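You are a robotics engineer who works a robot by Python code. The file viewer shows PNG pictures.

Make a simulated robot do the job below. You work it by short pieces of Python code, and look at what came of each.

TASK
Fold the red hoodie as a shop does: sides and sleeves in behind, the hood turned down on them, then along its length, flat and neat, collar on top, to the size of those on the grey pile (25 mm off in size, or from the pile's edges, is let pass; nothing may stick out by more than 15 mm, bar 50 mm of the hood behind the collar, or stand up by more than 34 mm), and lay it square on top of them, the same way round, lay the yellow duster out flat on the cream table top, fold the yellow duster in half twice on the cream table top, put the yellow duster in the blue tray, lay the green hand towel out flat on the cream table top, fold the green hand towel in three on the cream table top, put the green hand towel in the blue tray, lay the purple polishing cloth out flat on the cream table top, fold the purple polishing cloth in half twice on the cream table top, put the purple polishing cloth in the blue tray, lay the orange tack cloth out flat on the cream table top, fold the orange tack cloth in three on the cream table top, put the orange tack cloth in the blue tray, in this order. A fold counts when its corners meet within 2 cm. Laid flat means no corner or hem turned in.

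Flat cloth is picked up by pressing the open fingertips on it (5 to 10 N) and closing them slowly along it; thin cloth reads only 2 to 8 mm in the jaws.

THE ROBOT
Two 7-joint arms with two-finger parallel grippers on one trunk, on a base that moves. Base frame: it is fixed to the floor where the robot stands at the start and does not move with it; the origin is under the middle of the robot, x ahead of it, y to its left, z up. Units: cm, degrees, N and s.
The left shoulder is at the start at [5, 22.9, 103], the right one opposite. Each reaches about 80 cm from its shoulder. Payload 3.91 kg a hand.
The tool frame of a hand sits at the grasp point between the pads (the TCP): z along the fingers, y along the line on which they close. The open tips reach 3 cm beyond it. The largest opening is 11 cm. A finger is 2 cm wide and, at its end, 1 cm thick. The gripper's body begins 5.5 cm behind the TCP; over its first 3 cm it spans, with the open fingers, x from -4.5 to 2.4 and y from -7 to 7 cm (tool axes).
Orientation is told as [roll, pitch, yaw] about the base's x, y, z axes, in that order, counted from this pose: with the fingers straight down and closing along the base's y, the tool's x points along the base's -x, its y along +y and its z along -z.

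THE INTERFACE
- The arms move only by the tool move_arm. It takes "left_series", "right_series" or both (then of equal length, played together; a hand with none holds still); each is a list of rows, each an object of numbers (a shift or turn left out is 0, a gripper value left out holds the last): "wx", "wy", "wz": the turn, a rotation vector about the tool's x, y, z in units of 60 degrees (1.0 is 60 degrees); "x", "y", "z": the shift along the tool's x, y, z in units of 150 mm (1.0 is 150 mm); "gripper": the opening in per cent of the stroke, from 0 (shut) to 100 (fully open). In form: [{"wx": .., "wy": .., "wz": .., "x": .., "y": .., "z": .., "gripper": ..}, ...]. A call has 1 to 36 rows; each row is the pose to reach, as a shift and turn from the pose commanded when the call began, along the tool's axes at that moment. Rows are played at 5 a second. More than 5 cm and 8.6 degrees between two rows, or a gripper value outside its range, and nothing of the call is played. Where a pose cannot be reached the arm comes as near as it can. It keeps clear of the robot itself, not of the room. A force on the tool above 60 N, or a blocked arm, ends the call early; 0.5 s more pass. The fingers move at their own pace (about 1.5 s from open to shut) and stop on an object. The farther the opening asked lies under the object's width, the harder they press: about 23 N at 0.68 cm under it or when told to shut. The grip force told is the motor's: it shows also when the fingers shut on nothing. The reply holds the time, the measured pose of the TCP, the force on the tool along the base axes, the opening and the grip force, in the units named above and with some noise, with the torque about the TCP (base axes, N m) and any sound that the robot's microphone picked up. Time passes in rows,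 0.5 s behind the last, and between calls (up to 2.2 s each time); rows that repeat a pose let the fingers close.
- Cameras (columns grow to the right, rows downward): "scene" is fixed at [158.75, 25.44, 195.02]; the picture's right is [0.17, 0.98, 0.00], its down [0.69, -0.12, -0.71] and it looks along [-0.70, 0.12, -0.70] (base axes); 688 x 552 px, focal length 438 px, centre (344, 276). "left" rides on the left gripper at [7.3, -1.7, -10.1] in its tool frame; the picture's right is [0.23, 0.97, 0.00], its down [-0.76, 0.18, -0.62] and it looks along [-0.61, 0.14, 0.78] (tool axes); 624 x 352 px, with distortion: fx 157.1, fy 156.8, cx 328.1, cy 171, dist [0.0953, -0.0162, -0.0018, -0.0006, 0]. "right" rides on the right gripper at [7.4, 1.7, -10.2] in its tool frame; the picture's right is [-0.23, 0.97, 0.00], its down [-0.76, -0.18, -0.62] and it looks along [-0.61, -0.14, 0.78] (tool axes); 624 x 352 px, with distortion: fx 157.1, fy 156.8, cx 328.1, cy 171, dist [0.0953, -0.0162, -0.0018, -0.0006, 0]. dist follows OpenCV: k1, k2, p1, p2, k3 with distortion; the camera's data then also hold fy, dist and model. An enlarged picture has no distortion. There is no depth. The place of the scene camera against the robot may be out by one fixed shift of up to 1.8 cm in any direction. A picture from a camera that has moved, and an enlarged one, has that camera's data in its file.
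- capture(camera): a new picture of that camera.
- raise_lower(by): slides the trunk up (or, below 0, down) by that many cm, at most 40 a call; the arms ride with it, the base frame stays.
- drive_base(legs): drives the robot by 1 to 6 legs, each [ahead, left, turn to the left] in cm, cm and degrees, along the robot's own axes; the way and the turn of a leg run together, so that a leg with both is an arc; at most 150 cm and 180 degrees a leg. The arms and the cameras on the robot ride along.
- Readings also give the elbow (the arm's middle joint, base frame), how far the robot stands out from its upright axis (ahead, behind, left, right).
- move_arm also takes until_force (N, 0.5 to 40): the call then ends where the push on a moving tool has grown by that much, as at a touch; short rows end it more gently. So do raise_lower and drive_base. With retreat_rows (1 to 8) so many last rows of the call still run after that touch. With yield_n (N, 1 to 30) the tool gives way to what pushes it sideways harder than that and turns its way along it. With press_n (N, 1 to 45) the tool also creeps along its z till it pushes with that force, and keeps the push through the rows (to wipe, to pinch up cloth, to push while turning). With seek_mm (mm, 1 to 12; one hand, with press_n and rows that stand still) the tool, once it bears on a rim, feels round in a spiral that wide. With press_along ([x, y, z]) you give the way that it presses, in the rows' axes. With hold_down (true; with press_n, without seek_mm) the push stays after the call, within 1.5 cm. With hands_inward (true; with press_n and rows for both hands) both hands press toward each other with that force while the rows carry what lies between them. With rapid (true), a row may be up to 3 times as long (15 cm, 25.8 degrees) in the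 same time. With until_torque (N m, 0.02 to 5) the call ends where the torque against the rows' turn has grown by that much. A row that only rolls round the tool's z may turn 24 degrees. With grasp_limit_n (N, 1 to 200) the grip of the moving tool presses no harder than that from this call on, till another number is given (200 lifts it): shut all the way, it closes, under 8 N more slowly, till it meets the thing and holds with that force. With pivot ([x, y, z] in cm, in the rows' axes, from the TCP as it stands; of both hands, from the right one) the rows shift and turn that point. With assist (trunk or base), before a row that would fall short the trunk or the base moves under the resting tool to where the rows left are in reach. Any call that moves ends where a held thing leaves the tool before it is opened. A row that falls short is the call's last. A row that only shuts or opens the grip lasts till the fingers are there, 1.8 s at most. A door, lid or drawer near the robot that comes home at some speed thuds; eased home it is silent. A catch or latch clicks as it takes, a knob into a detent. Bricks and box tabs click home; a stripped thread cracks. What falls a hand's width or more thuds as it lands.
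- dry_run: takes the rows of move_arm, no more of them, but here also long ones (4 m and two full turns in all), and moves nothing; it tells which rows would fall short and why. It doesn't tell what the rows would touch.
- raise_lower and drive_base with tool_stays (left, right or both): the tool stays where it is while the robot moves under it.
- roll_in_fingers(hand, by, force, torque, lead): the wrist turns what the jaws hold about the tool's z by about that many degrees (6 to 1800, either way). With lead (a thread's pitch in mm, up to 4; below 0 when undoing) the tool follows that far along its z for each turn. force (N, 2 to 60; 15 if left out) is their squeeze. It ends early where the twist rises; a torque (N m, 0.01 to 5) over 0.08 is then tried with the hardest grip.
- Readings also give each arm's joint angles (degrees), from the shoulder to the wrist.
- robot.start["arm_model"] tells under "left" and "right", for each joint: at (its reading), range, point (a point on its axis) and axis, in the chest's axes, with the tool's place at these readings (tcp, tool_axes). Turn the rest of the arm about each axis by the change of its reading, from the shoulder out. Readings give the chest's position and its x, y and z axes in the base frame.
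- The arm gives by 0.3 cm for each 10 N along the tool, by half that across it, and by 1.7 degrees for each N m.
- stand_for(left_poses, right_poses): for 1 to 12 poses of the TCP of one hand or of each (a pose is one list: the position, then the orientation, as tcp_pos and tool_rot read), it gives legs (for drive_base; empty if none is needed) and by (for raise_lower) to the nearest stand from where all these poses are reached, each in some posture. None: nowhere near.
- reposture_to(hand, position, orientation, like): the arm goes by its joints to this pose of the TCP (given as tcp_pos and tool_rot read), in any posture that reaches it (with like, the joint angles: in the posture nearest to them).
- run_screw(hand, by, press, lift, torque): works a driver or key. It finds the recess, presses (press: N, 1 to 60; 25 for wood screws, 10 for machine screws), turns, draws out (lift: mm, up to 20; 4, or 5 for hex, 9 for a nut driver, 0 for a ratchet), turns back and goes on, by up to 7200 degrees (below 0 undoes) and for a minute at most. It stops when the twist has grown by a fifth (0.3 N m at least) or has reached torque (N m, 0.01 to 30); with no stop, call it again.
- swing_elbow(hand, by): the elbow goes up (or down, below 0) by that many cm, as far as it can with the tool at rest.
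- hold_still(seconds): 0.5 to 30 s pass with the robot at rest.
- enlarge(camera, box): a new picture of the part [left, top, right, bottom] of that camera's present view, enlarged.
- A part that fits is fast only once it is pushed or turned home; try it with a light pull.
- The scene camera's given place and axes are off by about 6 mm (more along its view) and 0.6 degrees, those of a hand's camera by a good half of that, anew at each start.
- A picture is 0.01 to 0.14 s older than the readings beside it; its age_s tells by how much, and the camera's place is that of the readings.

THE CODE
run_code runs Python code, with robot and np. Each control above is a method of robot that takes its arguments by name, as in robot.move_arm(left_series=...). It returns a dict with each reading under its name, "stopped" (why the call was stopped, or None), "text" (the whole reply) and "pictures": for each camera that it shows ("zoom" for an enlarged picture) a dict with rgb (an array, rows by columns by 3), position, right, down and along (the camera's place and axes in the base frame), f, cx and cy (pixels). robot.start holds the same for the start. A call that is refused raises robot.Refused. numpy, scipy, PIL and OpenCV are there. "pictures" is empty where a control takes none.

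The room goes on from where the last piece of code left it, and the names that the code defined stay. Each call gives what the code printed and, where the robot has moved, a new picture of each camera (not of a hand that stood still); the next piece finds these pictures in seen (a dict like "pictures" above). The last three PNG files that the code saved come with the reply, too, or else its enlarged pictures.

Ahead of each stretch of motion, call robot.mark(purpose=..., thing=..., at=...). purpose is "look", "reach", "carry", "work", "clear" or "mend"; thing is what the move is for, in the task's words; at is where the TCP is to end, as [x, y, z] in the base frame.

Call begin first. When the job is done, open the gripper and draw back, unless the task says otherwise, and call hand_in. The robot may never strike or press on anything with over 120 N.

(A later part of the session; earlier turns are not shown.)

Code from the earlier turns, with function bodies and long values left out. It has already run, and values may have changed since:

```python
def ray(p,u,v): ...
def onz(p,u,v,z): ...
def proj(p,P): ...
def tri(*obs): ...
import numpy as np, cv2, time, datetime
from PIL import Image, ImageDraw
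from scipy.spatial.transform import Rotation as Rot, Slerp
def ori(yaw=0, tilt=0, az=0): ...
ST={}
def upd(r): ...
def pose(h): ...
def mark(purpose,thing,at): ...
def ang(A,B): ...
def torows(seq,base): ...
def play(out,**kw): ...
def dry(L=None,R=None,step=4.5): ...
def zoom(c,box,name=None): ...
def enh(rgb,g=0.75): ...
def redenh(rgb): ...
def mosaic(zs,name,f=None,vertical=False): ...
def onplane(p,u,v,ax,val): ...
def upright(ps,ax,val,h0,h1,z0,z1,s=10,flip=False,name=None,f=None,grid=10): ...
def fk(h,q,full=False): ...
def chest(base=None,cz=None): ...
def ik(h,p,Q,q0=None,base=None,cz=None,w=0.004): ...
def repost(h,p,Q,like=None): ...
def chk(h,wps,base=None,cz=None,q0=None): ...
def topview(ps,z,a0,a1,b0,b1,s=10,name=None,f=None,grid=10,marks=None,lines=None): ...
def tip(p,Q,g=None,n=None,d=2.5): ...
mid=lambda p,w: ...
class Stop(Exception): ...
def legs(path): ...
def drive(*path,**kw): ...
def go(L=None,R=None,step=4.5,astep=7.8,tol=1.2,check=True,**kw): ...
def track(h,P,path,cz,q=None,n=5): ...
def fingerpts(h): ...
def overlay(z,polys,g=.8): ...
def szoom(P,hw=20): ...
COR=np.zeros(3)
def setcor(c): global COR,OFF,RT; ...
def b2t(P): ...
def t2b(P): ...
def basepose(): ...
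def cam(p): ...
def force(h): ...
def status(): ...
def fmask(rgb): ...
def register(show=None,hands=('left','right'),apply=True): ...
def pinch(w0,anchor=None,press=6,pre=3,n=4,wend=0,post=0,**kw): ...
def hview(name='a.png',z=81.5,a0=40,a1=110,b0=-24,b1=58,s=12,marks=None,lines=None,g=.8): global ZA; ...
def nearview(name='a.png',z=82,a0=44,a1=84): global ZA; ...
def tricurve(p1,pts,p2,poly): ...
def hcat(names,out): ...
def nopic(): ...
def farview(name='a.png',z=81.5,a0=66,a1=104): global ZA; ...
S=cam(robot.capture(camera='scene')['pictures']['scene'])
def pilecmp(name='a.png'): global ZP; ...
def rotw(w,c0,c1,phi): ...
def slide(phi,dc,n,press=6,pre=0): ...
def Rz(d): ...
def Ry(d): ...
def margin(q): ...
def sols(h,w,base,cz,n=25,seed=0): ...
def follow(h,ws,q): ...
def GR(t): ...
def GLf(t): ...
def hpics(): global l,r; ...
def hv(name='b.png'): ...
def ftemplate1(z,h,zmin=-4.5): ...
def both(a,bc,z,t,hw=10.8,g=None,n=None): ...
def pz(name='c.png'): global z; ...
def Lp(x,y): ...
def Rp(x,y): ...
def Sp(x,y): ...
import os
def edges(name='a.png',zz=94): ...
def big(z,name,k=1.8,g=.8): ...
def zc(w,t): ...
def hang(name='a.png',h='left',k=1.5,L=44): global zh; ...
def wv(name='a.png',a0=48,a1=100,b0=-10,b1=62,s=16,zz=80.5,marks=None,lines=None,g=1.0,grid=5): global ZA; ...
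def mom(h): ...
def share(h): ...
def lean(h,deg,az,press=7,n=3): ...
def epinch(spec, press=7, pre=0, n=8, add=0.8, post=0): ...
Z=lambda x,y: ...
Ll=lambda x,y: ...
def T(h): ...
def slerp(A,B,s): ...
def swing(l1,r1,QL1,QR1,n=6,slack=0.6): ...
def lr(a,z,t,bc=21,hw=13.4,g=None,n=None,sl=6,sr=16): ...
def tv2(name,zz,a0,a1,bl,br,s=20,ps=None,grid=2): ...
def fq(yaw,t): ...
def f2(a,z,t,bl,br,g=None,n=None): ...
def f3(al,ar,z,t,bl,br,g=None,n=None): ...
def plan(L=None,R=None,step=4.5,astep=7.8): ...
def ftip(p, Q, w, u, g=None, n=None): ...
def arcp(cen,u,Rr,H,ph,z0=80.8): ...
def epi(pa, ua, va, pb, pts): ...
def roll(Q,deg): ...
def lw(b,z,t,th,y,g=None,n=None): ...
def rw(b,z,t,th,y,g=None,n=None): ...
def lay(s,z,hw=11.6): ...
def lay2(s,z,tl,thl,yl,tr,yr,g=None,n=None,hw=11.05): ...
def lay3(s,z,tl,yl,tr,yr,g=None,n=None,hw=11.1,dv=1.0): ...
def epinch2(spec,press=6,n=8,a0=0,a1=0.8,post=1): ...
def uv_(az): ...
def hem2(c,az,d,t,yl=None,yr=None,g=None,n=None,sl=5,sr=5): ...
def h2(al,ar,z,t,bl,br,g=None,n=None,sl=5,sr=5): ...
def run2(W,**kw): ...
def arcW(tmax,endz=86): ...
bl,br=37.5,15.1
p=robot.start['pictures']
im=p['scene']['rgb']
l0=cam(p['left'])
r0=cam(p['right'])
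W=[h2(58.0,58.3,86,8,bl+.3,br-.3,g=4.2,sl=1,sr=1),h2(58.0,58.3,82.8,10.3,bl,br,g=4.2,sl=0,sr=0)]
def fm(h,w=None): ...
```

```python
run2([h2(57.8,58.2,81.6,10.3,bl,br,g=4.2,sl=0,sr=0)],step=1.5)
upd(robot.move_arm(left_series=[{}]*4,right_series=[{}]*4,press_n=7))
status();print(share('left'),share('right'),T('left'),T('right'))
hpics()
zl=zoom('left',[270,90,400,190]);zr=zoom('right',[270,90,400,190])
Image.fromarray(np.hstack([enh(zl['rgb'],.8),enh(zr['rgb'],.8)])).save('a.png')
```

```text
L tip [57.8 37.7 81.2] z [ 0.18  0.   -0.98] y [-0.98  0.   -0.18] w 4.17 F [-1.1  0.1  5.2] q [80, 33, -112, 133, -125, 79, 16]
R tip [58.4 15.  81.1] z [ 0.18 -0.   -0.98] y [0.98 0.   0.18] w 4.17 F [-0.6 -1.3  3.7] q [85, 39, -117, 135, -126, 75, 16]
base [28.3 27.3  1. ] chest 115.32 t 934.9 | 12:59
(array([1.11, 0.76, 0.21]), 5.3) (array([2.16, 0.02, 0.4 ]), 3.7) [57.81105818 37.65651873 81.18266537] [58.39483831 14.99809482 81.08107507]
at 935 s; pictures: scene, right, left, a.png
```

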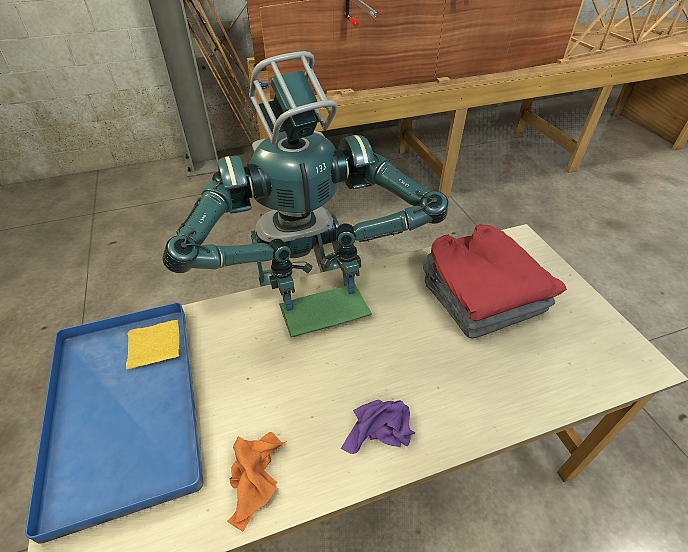

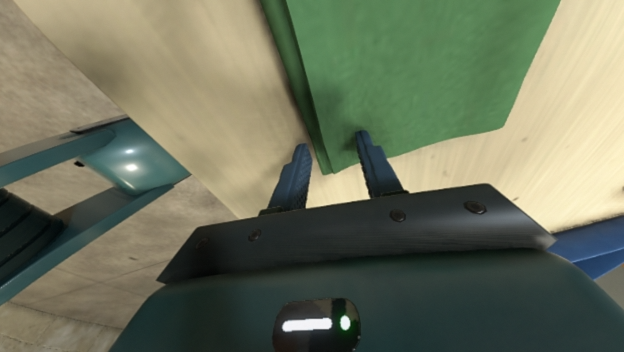

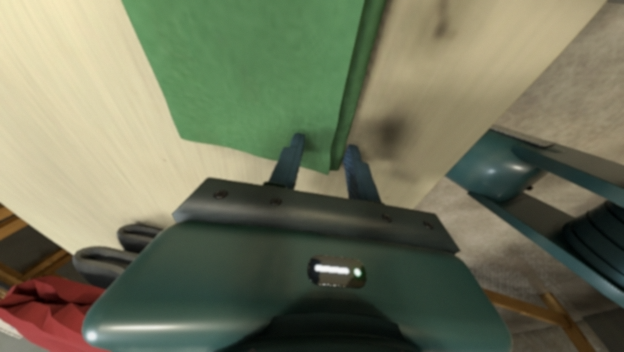

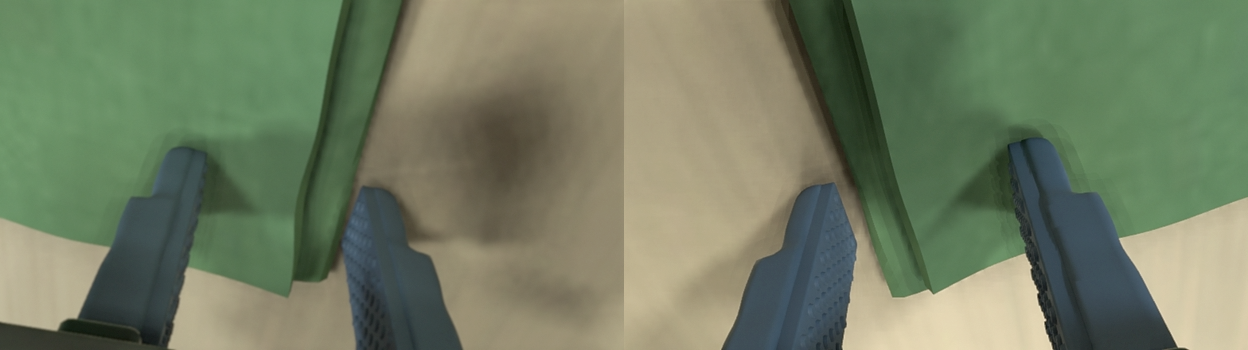

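```python
def epinch3(spec,press=6,n=9,a0=0,a1=0.8,post=2,wend=0.3):
    a={}
    for h,(w,u) in spec.items():
        p,Q=pose(h);u=np.asarray(u,float);u=u/np.linalg.norm(u);ax=np.array([u[1],-u[0],0]);rows=[]
        for x in ([w] if a0 else [])+list(np.linspace(w,0,n+1)[1:])+[0]*post:
            s=min(1,(w-x)/(w-wend));an=a0+(a1-a0)*s
            Rr=Rot.from_rotvec(ax*np.radians(an)).as_matrix()
            comp=3*Q[:,2]-Rr@(3*Q[:,2]);comp[2]=0
            d=Q.T@(u*(w-max(x,wend))/2+comp)/15;wv_=Q.T@ax*an/60
            rows.append(dict(gripper=float(x/11*100),x=float(d[0]),y=float(d[1]),z=float(d[2]),wx=float(wv_[0]),wy=float(wv_[1]),wz=float(wv_[2])))
        a[h+'_series']=rows
    return upd(robot.move_arm(**a,press_n=press))
rr=epinch3({'left':(4.2,[1,0,0]),'right':(4.2,[1,0,0])},press=7,n=10,a0=1.2,a1=8.5,post=2,wend=1.1)
print(rr['stopped']);status();hpics()
zl=zoom('left',[270,70,400,190]);zr=zoom('right',[270,70,400,190])
Image.fromarray(np.hstack([enh(zl['rgb'],.8),enh(zr['rgb'],.8)])).save('a.png')
big(szoom([62,26,82],34),'b.png',1.5,.8)
```

```text
None
L tip [59.4 37.5 81.4] z [ 0.33 -0.01 -0.94] y [-0.94  0.   -0.33] w 1.44 F [-1.  -0.9  5.7] q [80, 32, -114, 135, -136, 82, 20]
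R tip [59.7 15.1 81.3] z [ 0.32  0.   -0.95] y [0.95 0.   0.32] w 0.86 F [-1.1  1.5  7.6] q [84, 38, -119, 137, -137, 78, 21]
base [28.3 27.3  1. ] chest 115.32 t 942.6 | 13:00
at 943 s; pictures: scene, right, left, a.png, b.png
```

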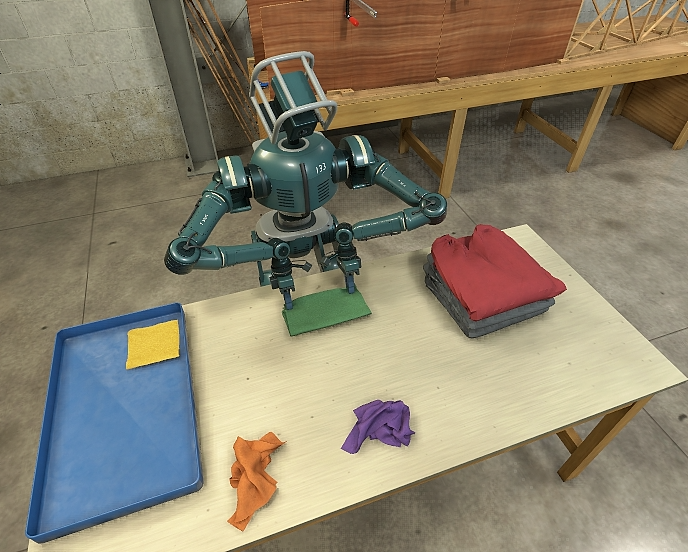

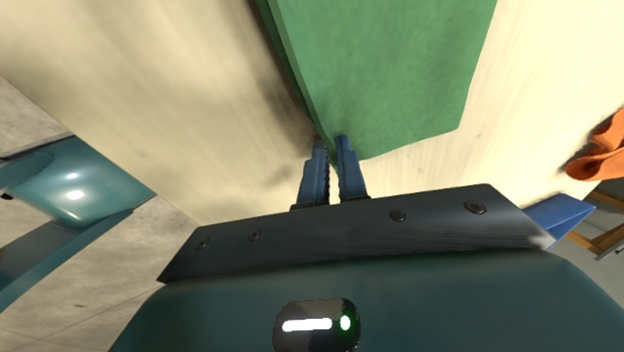

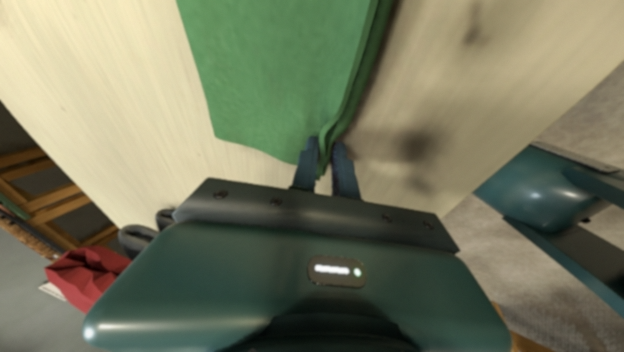

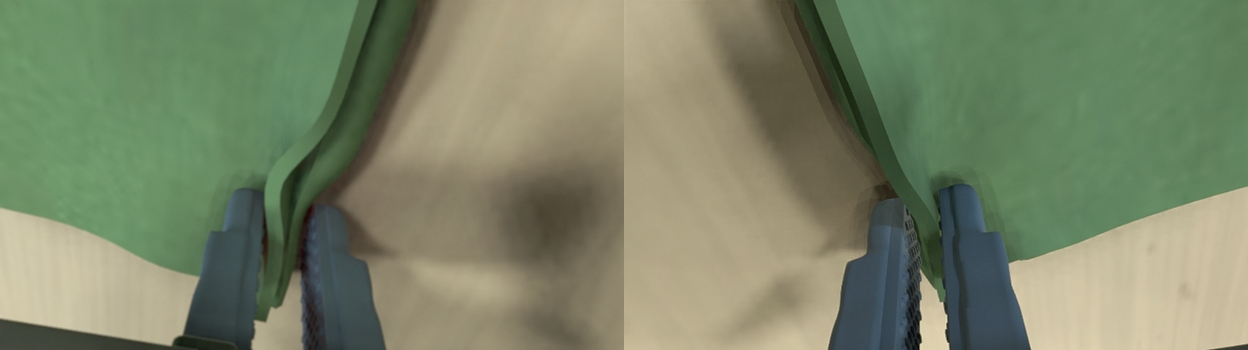

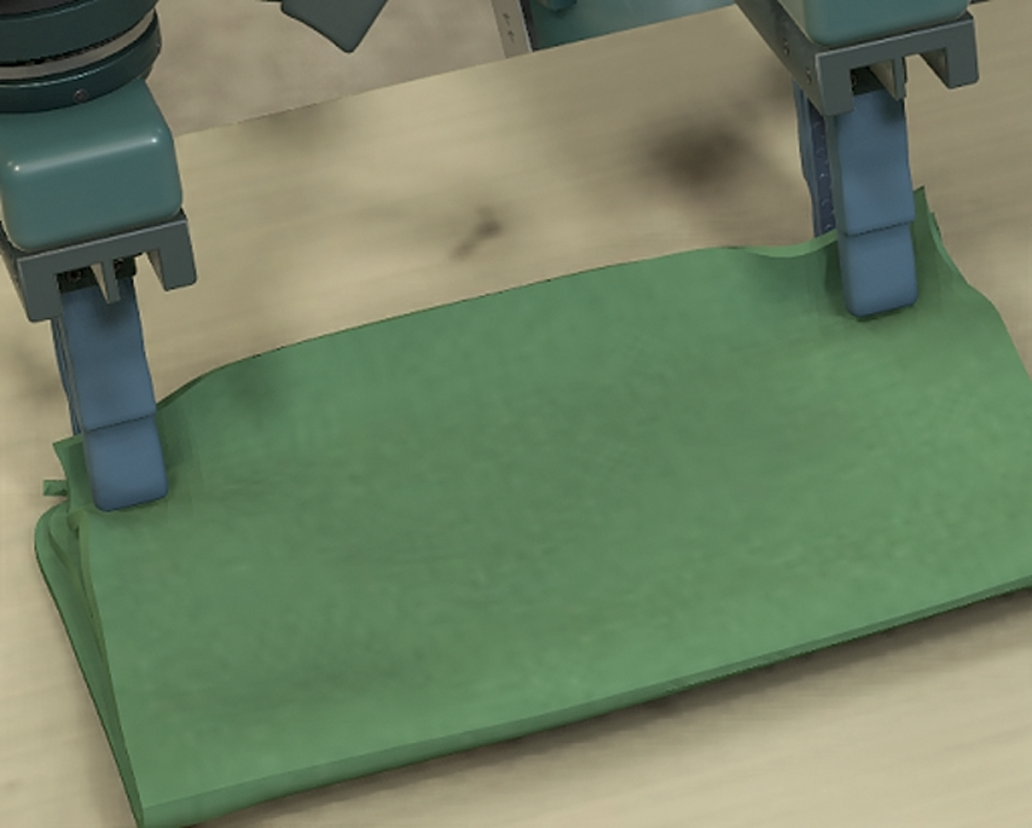

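```python
big(szoom([60.5,14,82],9),'a.png',1.5,.65)
big(zoom('right',[295,110,365,175]),'b.png',1.8,.6)
print(ST['right_finger_force'],ST['left_finger_force'])
```

```text
23.2 18.6
at 943 s; pictures: a.png, b.png
```

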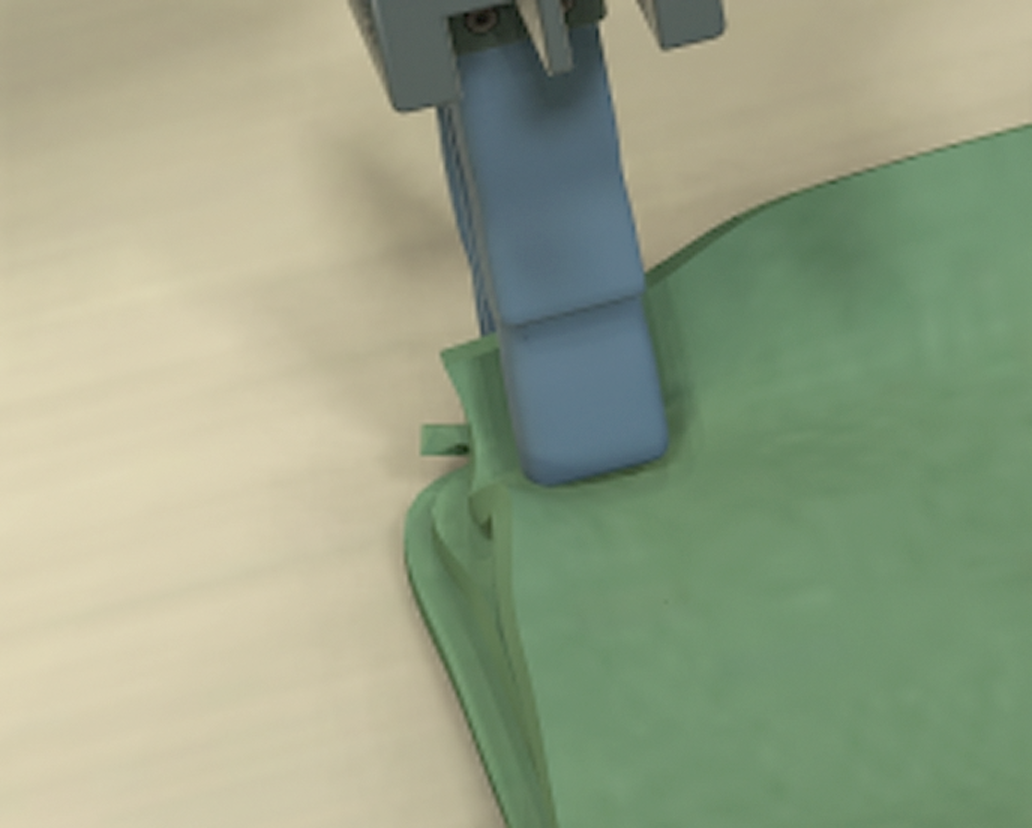

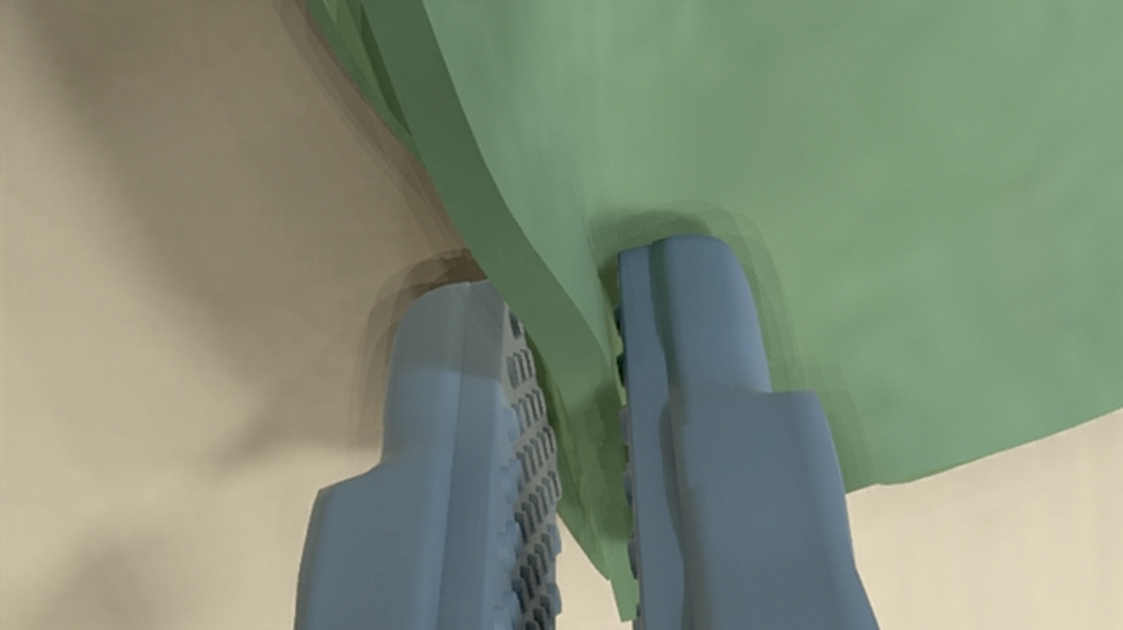

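```python
mark('carry','green hand towel',[89,-37.7,84.5])
run2([h2(59.3,59.6,84.3,19,37.5,15.1,sl=0,sr=0)],step=1.5)
status();hpics()
big(szoom([60.5,14,83],10),'a.png',1.3,.65)
zl=zoom('left',[270,70,400,190]);zr=zoom('right',[270,70,400,190])
Image.fromarray(np.hstack([enh(zl['rgb'],.7),enh(zr['rgb'],.7)])).save('b.png')
```

```text
L tip [59.3 37.7 84. ] z [ 0.32  0.01 -0.95] y [-0.95 -0.   -0.32] w 1.33 F [-0.1 -1.6  0.9] q [83, 33, -111, 137, -130, 85, 20]
R tip [59.6 15.1 84.2] z [ 0.32  0.   -0.95] y [ 0.95 -0.    0.32] w 0.76 F [0.2 2.7 0.3] q [87, 39, -116, 140, -132, 80, 20]
base [28.3 27.3  1. ] chest 115.37 t 943.6 | 13:01
at 944 s; pictures: scene, right, left, a.png, b.png
```

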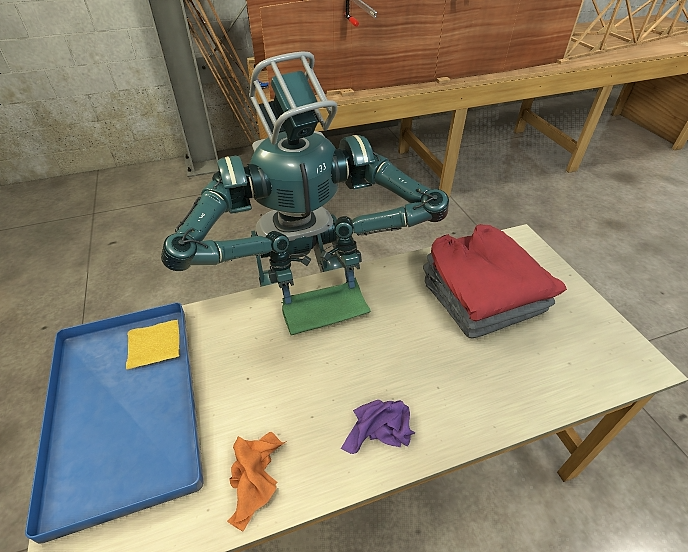

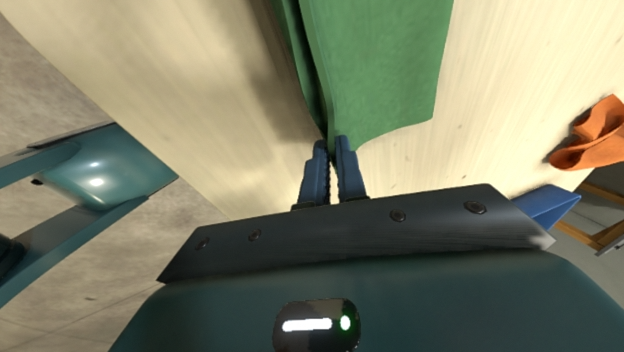

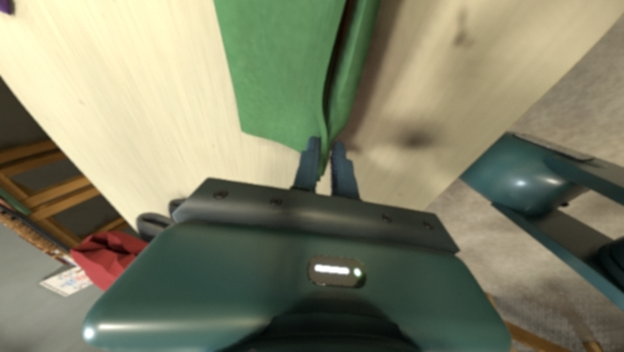

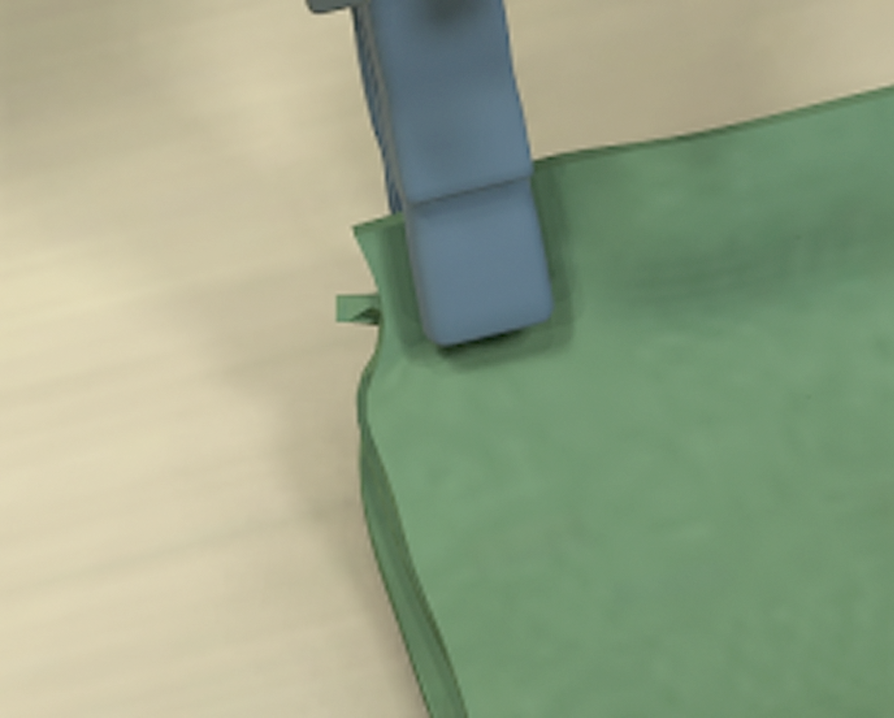

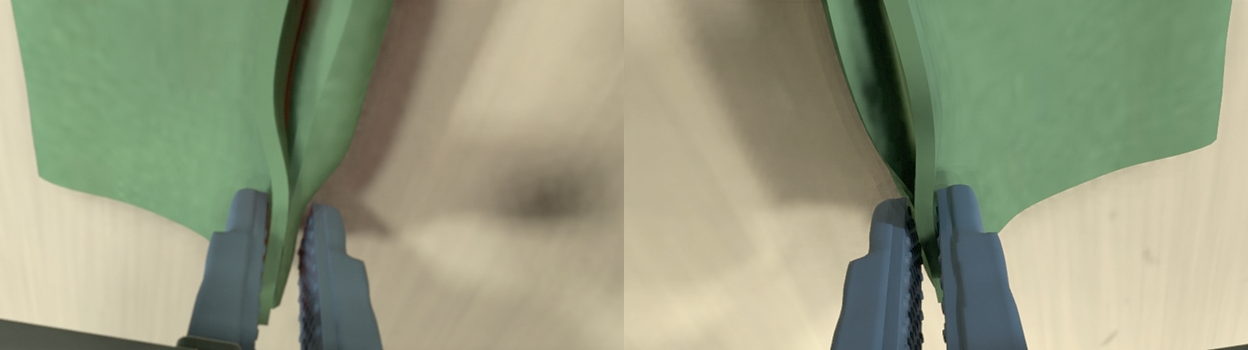

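```python
W=[h2(60,60.3,88,22,37.3,15.2,sl=1,sr=1),h2(62.5,62.8,92,26,37.3,15.2,sl=2,sr=2),h2(67,67.2,96,30,37.3,15.2,sl=2,sr=2),h2(74,74,101.5,34,37.3,15.2,sl=2,sr=2)]
print(dry(L=[w[0] for w in W],R=[w[1] for w in W])['text'])
run2(W,step=2.5)
status();hpics()
big(szoom([75,26,94],42),'a.png',1.5,.8)
zl=zoom('left',[230,0,440,190]);zr=zoom('right',[230,0,440,190])
Image.fromarray(np.hstack([enh(zl['rgb'],.7),enh(zr['rgb'],.7)])).save('b.png')
```

```text
dry 7 rows: every row is in reach
every row is in reach
Traceback (most recent call last):
  File "code347", line 3, in <module>
    run2(W,step=2.5)
    ~~~~^^^^^^^^^^^^
  File "code326", line 2, in run2
    def run2(W,**kw): return go(L=[w[0] for w in W],R=[w[1] for w in W],**kw)
                             ~~^^^^^^^^^^^^^^^^^^^^^^^^^^^^^^^^^^^^^^^^^^^^^^
  File "code63", line 11, in go
    if e>0.8: raise Stop(f'{h} row {i} {p.round(1)} err {e:.1f} q {q.round()} (nothing moved)')
              ^^^^^^^^^^^^^^^^^^^^^^^^^^^^^^^^^^^^^^^^^^^^^^^^^^^^^^^^^^^^^^^^^^^^^^^^^^^^^^^^^
Stop: right row 0 [59.1 15.1 88.4] err 0.9 q [  89.   38. -113.  141. -129.   82.   20.] (nothing moved)
at 944 s; pictures: scene
```

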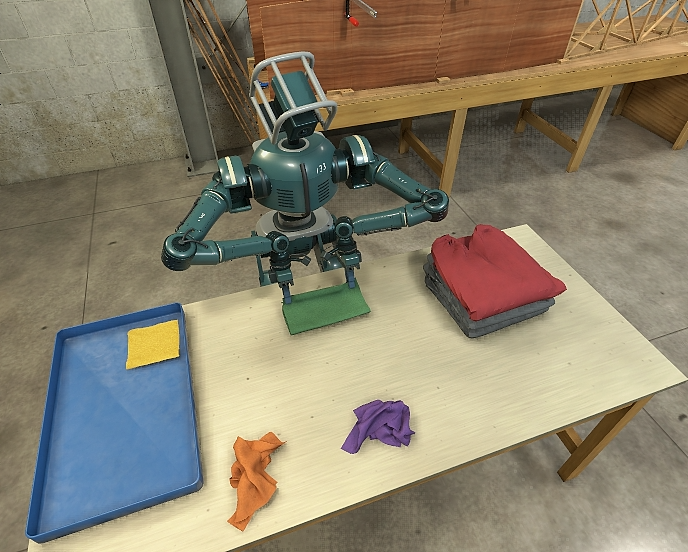

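```python
W=[h2(60.2,60.5,88,16,37.3,15.2,sl=1,sr=1),h2(62.7,63,92,17,37.3,15.2,sl=2,sr=2),h2(67,67.2,96,22,37.3,15.2,sl=2,sr=2),h2(76,76,101.5,30,37.3,15.2,sl=2,sr=2)]
print(dry(L=[w[0] for w in W],R=[w[1] for w in W])['text'])
run2(W,step=2.5)
status();hpics()
big(szoom([75,26,94],42),'a.png',1.5,.8)
zl=zoom('left',[230,0,440,190]);zr=zoom('right',[230,0,440,190])
Image.fromarray(np.hstack([enh(zl['rgb'],.7),enh(zr['rgb'],.7)])).save('b.png')
```

```text
dry 8 rows: every row is in reach
every row is in reach
L tip [ 76.   37.3 101.7] z [ 0.5  -0.04 -0.87] y [-0.87 -0.   -0.5 ] w 1.25 F [-0.4 -0.4 -0.2] q [101, 36, -93, 117, -110, 82, -8]
R tip [ 76.1  15.2 101.5] z [ 0.5   0.03 -0.86] y [ 0.87 -0.    0.5 ] w 0.75 F [-0.5  0.5  0. ] q [106, 42, -100, 121, -109, 78, -8]
base [28.3 27.3  1. ] chest 115.67 t 946.7 | 13:01
at 948 s; pictures: scene, right, left, a.png, b.png
```

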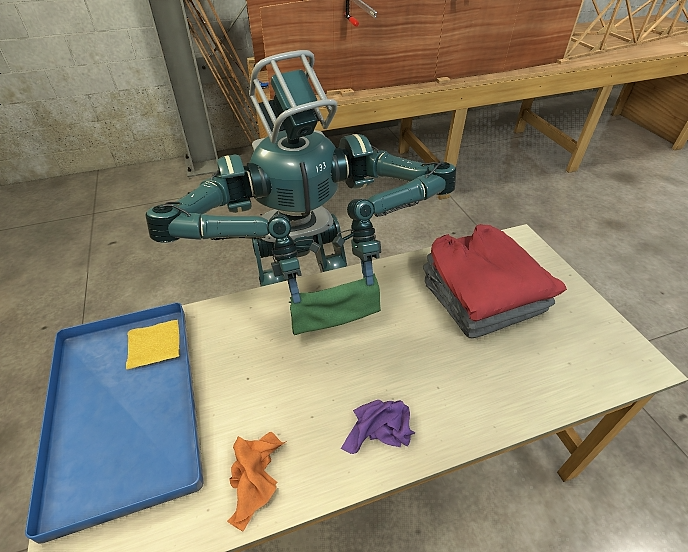

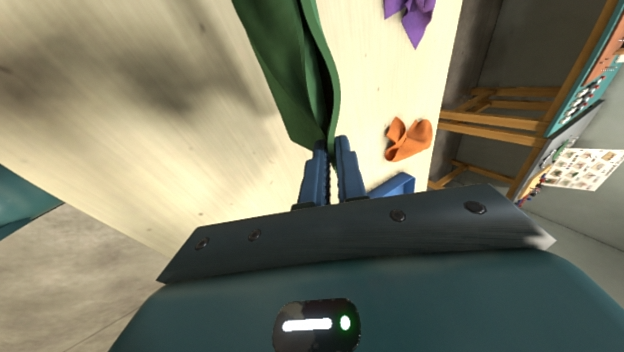

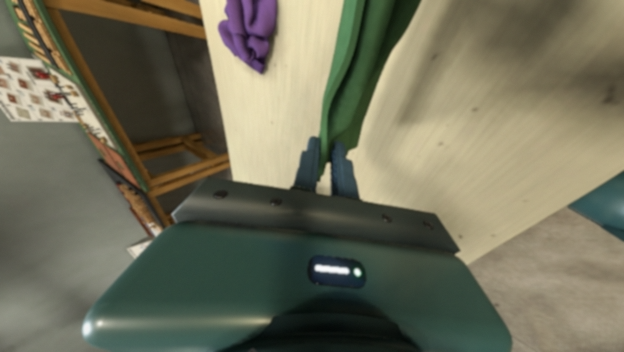

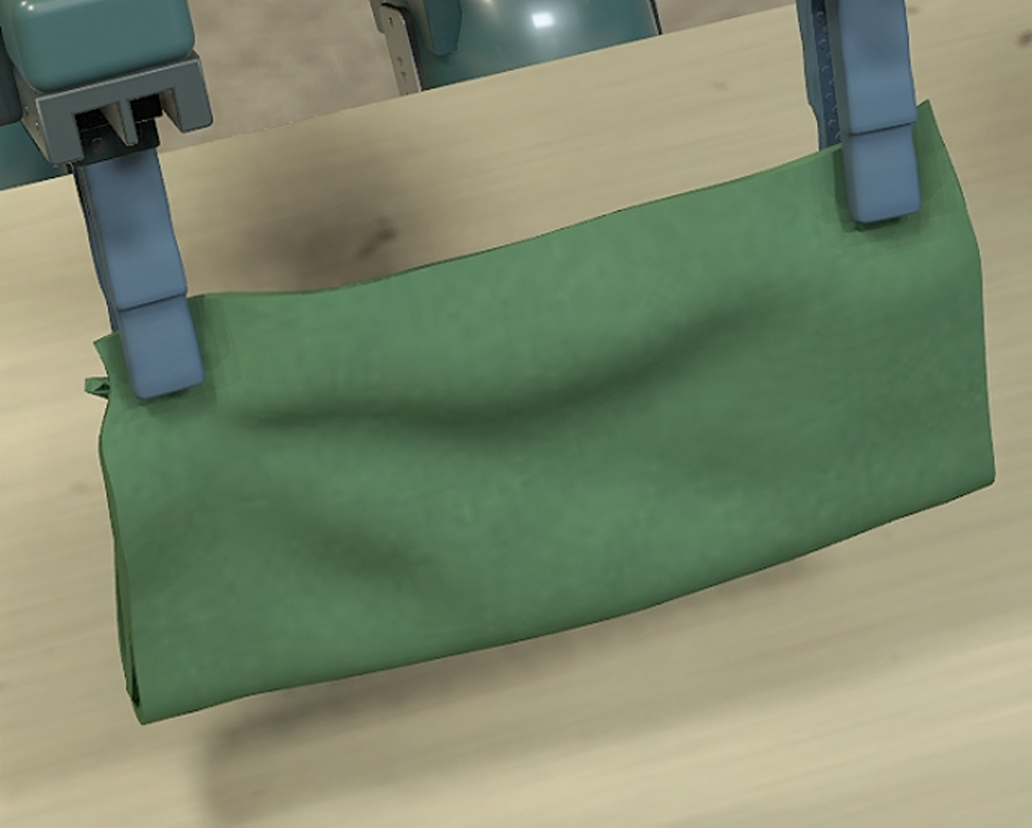

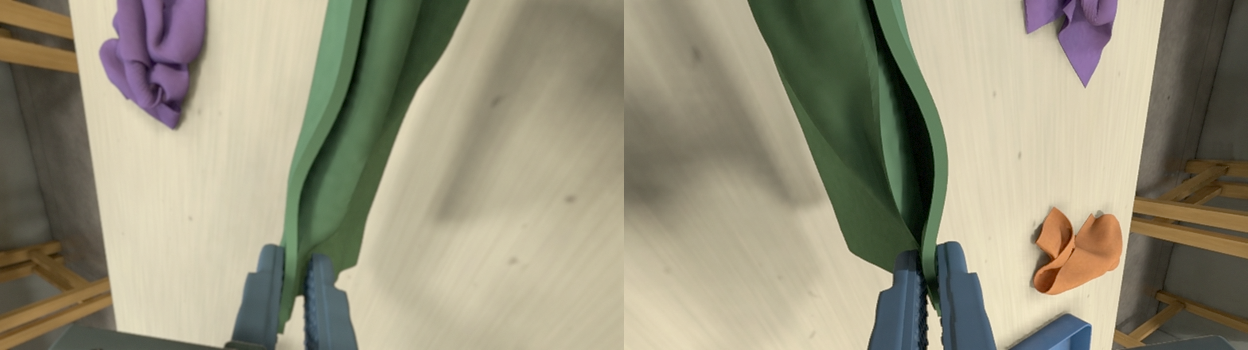

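```python
zs=szoom([75,26,94],42)
print(tri((zs,143/1.5,722/1.5),(zr,849-624,248)))
print(tri((zs,993/1.5,484/1.5),(zl,357,265)))
for u,v in[(143,722),(600,621),(993,484)]:
    o,d=ray(zs,u/1.5,v/1.5);print([np.round(o+d*(a-o[0])/d[0],1) for a in(76,77,78)])
```

```text
(array([76.00409841, 12.35626259, 86.02868664]), [0.67, 0.67])
(array([76.59940667, 42.03523267, 86.89077166]), [0.22, 0.22])
[array([76. , 13. , 85.5]), array([77. , 12.8, 86.8]), array([78. , 12.7, 88. ])]
[array([76. , 28.3, 84.4]), array([77. , 28. , 85.7]), array([78. , 27.7, 87. ])]
[array([76. , 42.1, 86. ]), array([77. , 41.6, 87.3]), array([78. , 41.1, 88.6])]
at 948 s; pictures: 1325_zoom.png
```

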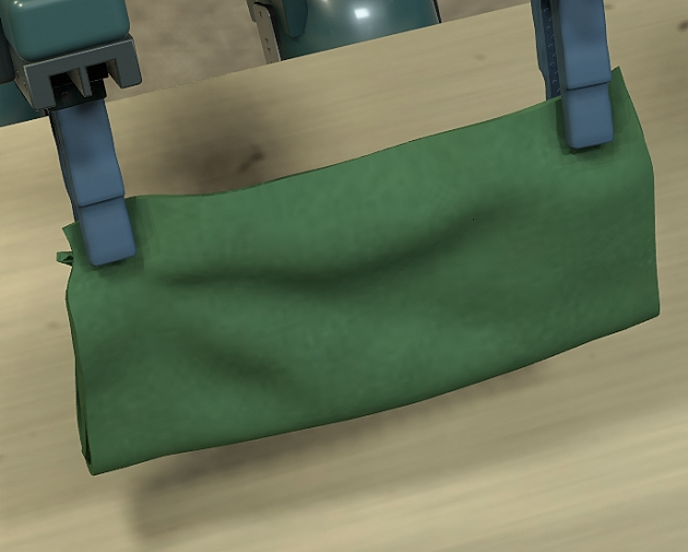

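```python
c=14.8
W=[h2(86,86,104,38,21+11.1,21-11.1,sl=2,sr=2),h2(99,99,104.5,46,c+11.1,c-11.1,sl=2,sr=2)]
print(dry(L=[w[0] for w in W],R=[w[1] for w in W])['text'])
run2(W,step=3.5)
drive([28.0,-25,0])
status();print(register());status();hpics()
big(szoom([100,-36,94],55),'a.png',1.5,.8)
zl=zoom('left',[180,0,490,190]);zr=zoom('right',[180,0,490,190])
Image.fromarray(np.hstack([enh(zl['rgb'],.7),enh(zr['rgb'],.7)])).save('b.png')
```

```text
dry 7 rows: every row is in reach
every row is in reach
L tip [ 99.1 -27.7 104.3] z [ 0.72 -0.04 -0.69] y [-0.69  0.01 -0.72] w 1.14 F [ 0.1 -0.  -0.3] q [96, 0, -95, 53, -120, 62, -29]
R tip [ 98.6 -50.  104.3] z [ 0.72  0.03 -0.69] y [ 0.69 -0.01  0.72] w 0.7 F [-0.8 -0.4  0. ] q [100, 41, -99, 78, -113, 52, -42]
base [ 28.  -25.3   0.3] chest 115.88 t 956.0 | 13:02
left score 0.85 shift [-0.83 -1.24]
Traceback (most recent call last):
  File "code350", line 6, in <module>
    status();print(register());status();hpics()
                   ~~~~~~~~^^
  File "code77", line 10, in szoom
    u,v=proj(S,P);return zoom('scene',[u-hw*1.25,v-hw,u+hw*1.25,v+hw])
                         ~~~~^^^^^^^^^^^^^^^^^^^^^^^^^^^^^^^^^^^^^^^^^
  File "code7", line 3, in zoom
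    z=cam(robot.enlarge(camera=c,box=[int(v) for v in box])['pictures']['zoom'])
          ~~~~~~~~~~~~~^^^^^^^^^^^^^^^^^^^^^^^^^^^^^^^^^^^^
Refused: -4 is not a number from 0 to 688
at 957 s; pictures: scene, right, left, 1329_zoom.png
```

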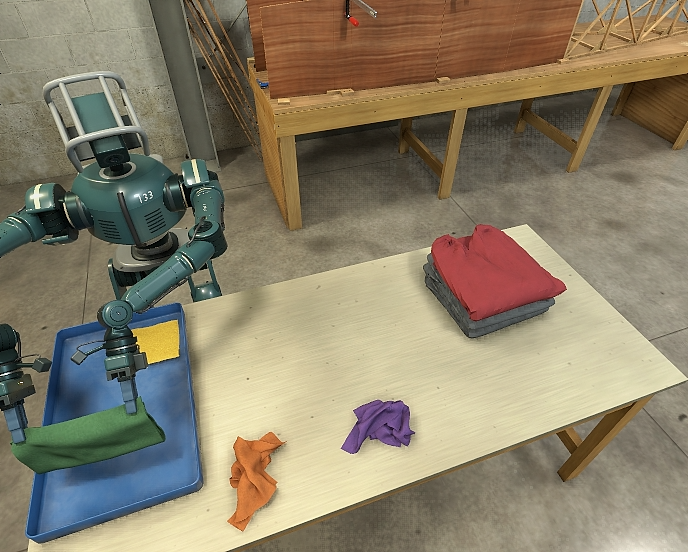

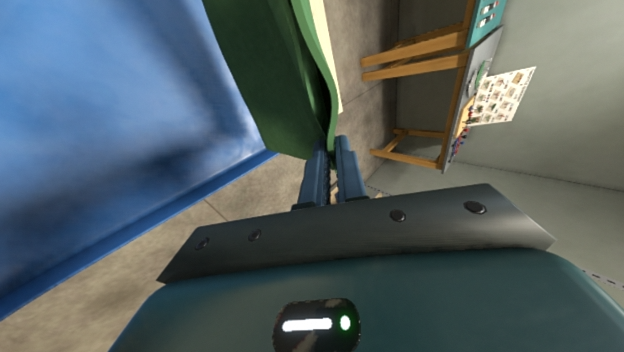

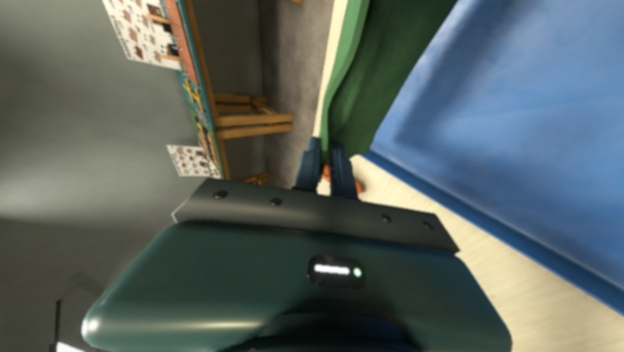

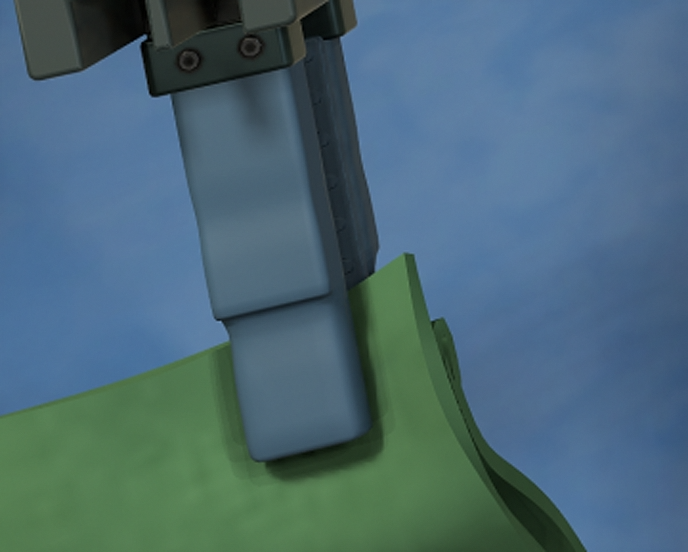

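```python
def szoom(P,hw=20):
    u,v=proj(S,P);u=np.clip(u,hw*1.25,688-hw*1.25);v=np.clip(v,hw,552-hw);return zoom('scene',[u-hw*1.25,v-hw,u+hw*1.25,v+hw])
print(COR);hpics()
tv2('a.png',85.4,70,116,(-40,-10),(-66,-36),s=16,grid=5)
zs=szoom([100,-38,94],70);big(zs,'b.png',1.5,.8)
```

```text
[-0.06033985 -1.26453802  1.21703003]
at 957 s; pictures: a.png, b.png
```

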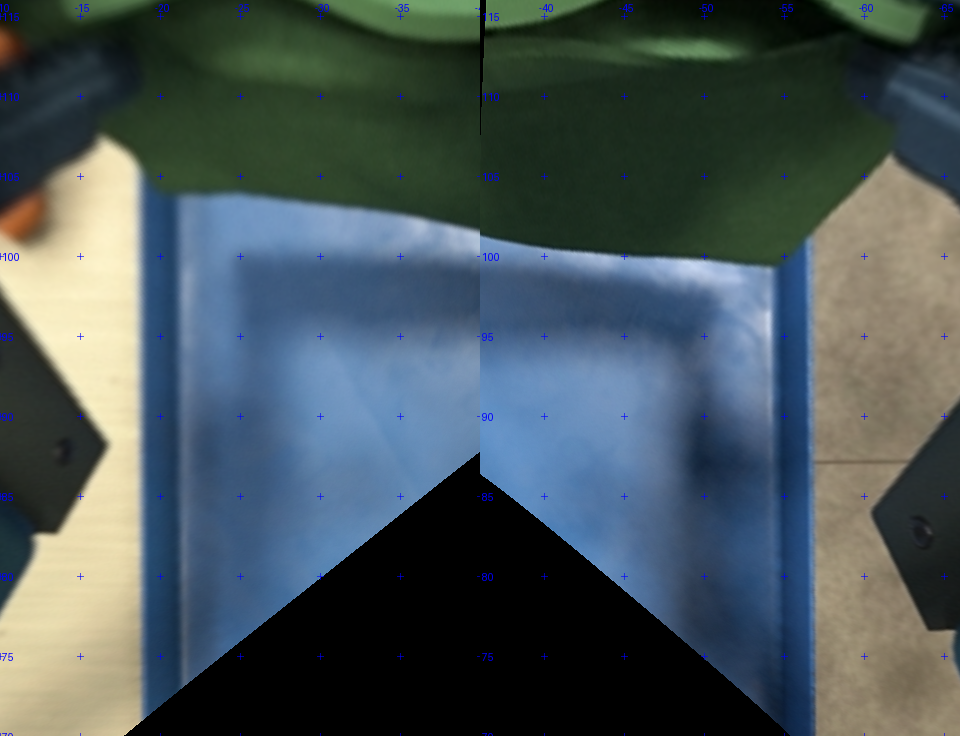

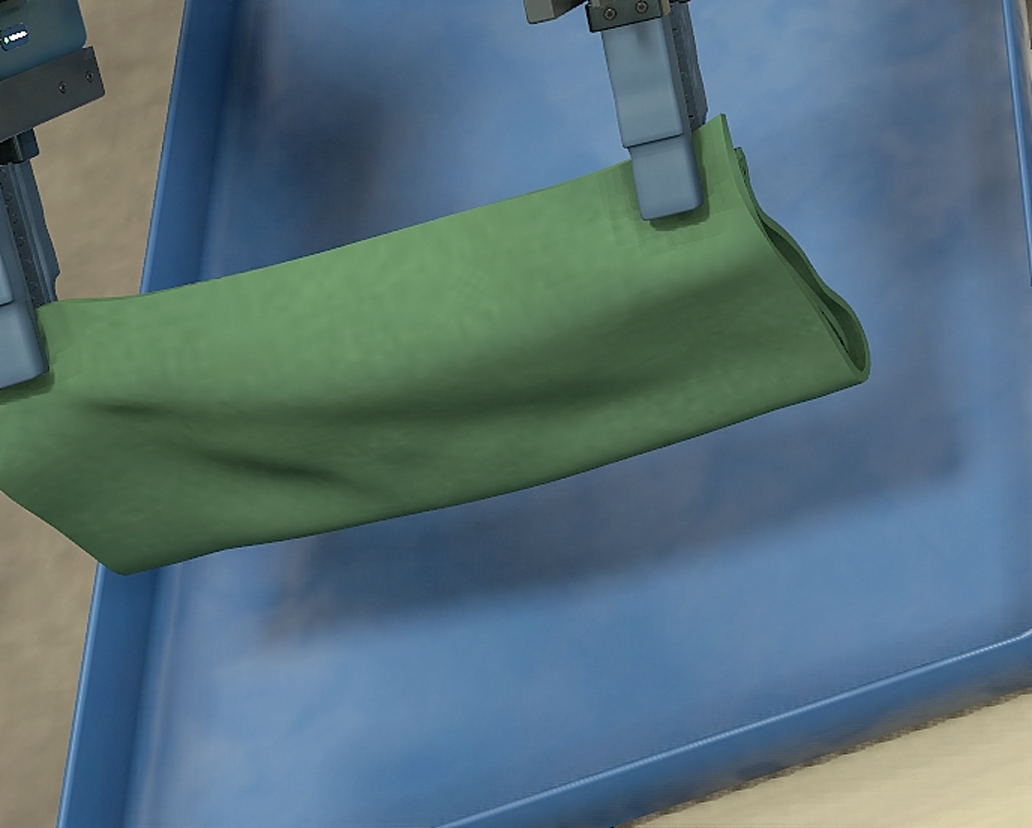

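```python
c=-38.2
def hg(a,z,t,g=None,n=None,s=2): return h2(a,a,z,t,c+11.15,c-11.15,g=g,n=n,sl=s,sr=s)
W=[hg(103.3,99,50),hg(103.3,96.6,50,n=2),hg(100.8,95.5,49),hg(98,94.1,47),hg(95,91.8,44),hg(92.4,88.8,41),hg(90.6,85.6,38)]
print(dry(L=[w[0] for w in W],R=[w[1] for w in W])['text'])
run2(W,step=2.2)
status();hpics()
zs=szoom([98,-38,84],60);big(zs,'b.png',1.5,.8)
tv2('a.png',81.3,80,112,(-38,-16),(-60,-38),s=22,grid=2)
```

```text
dry 9 rows: every row is in reach
every row is in reach
L tip [ 90.4 -27.1  85.6] z [ 0.61 -0.04 -0.79] y [-0.79 -0.   -0.61] w 1.11 F [ 0.1  0.2 -0.1] q [82, 6, -104, 71, -132, 60, -9]
R tip [ 90.5 -49.3  85.6] z [ 0.62  0.04 -0.79] y [ 0.79 -0.    0.62] w 0.69 F [ 0.4  0.6 -0.2] q [83, 46, -105, 90, -130, 46, -25]
base [ 28.  -25.3   0.3] chest 115.94 t 960.2 | 13:03
at 960 s; pictures: scene, right, left, b.png, a.png
```

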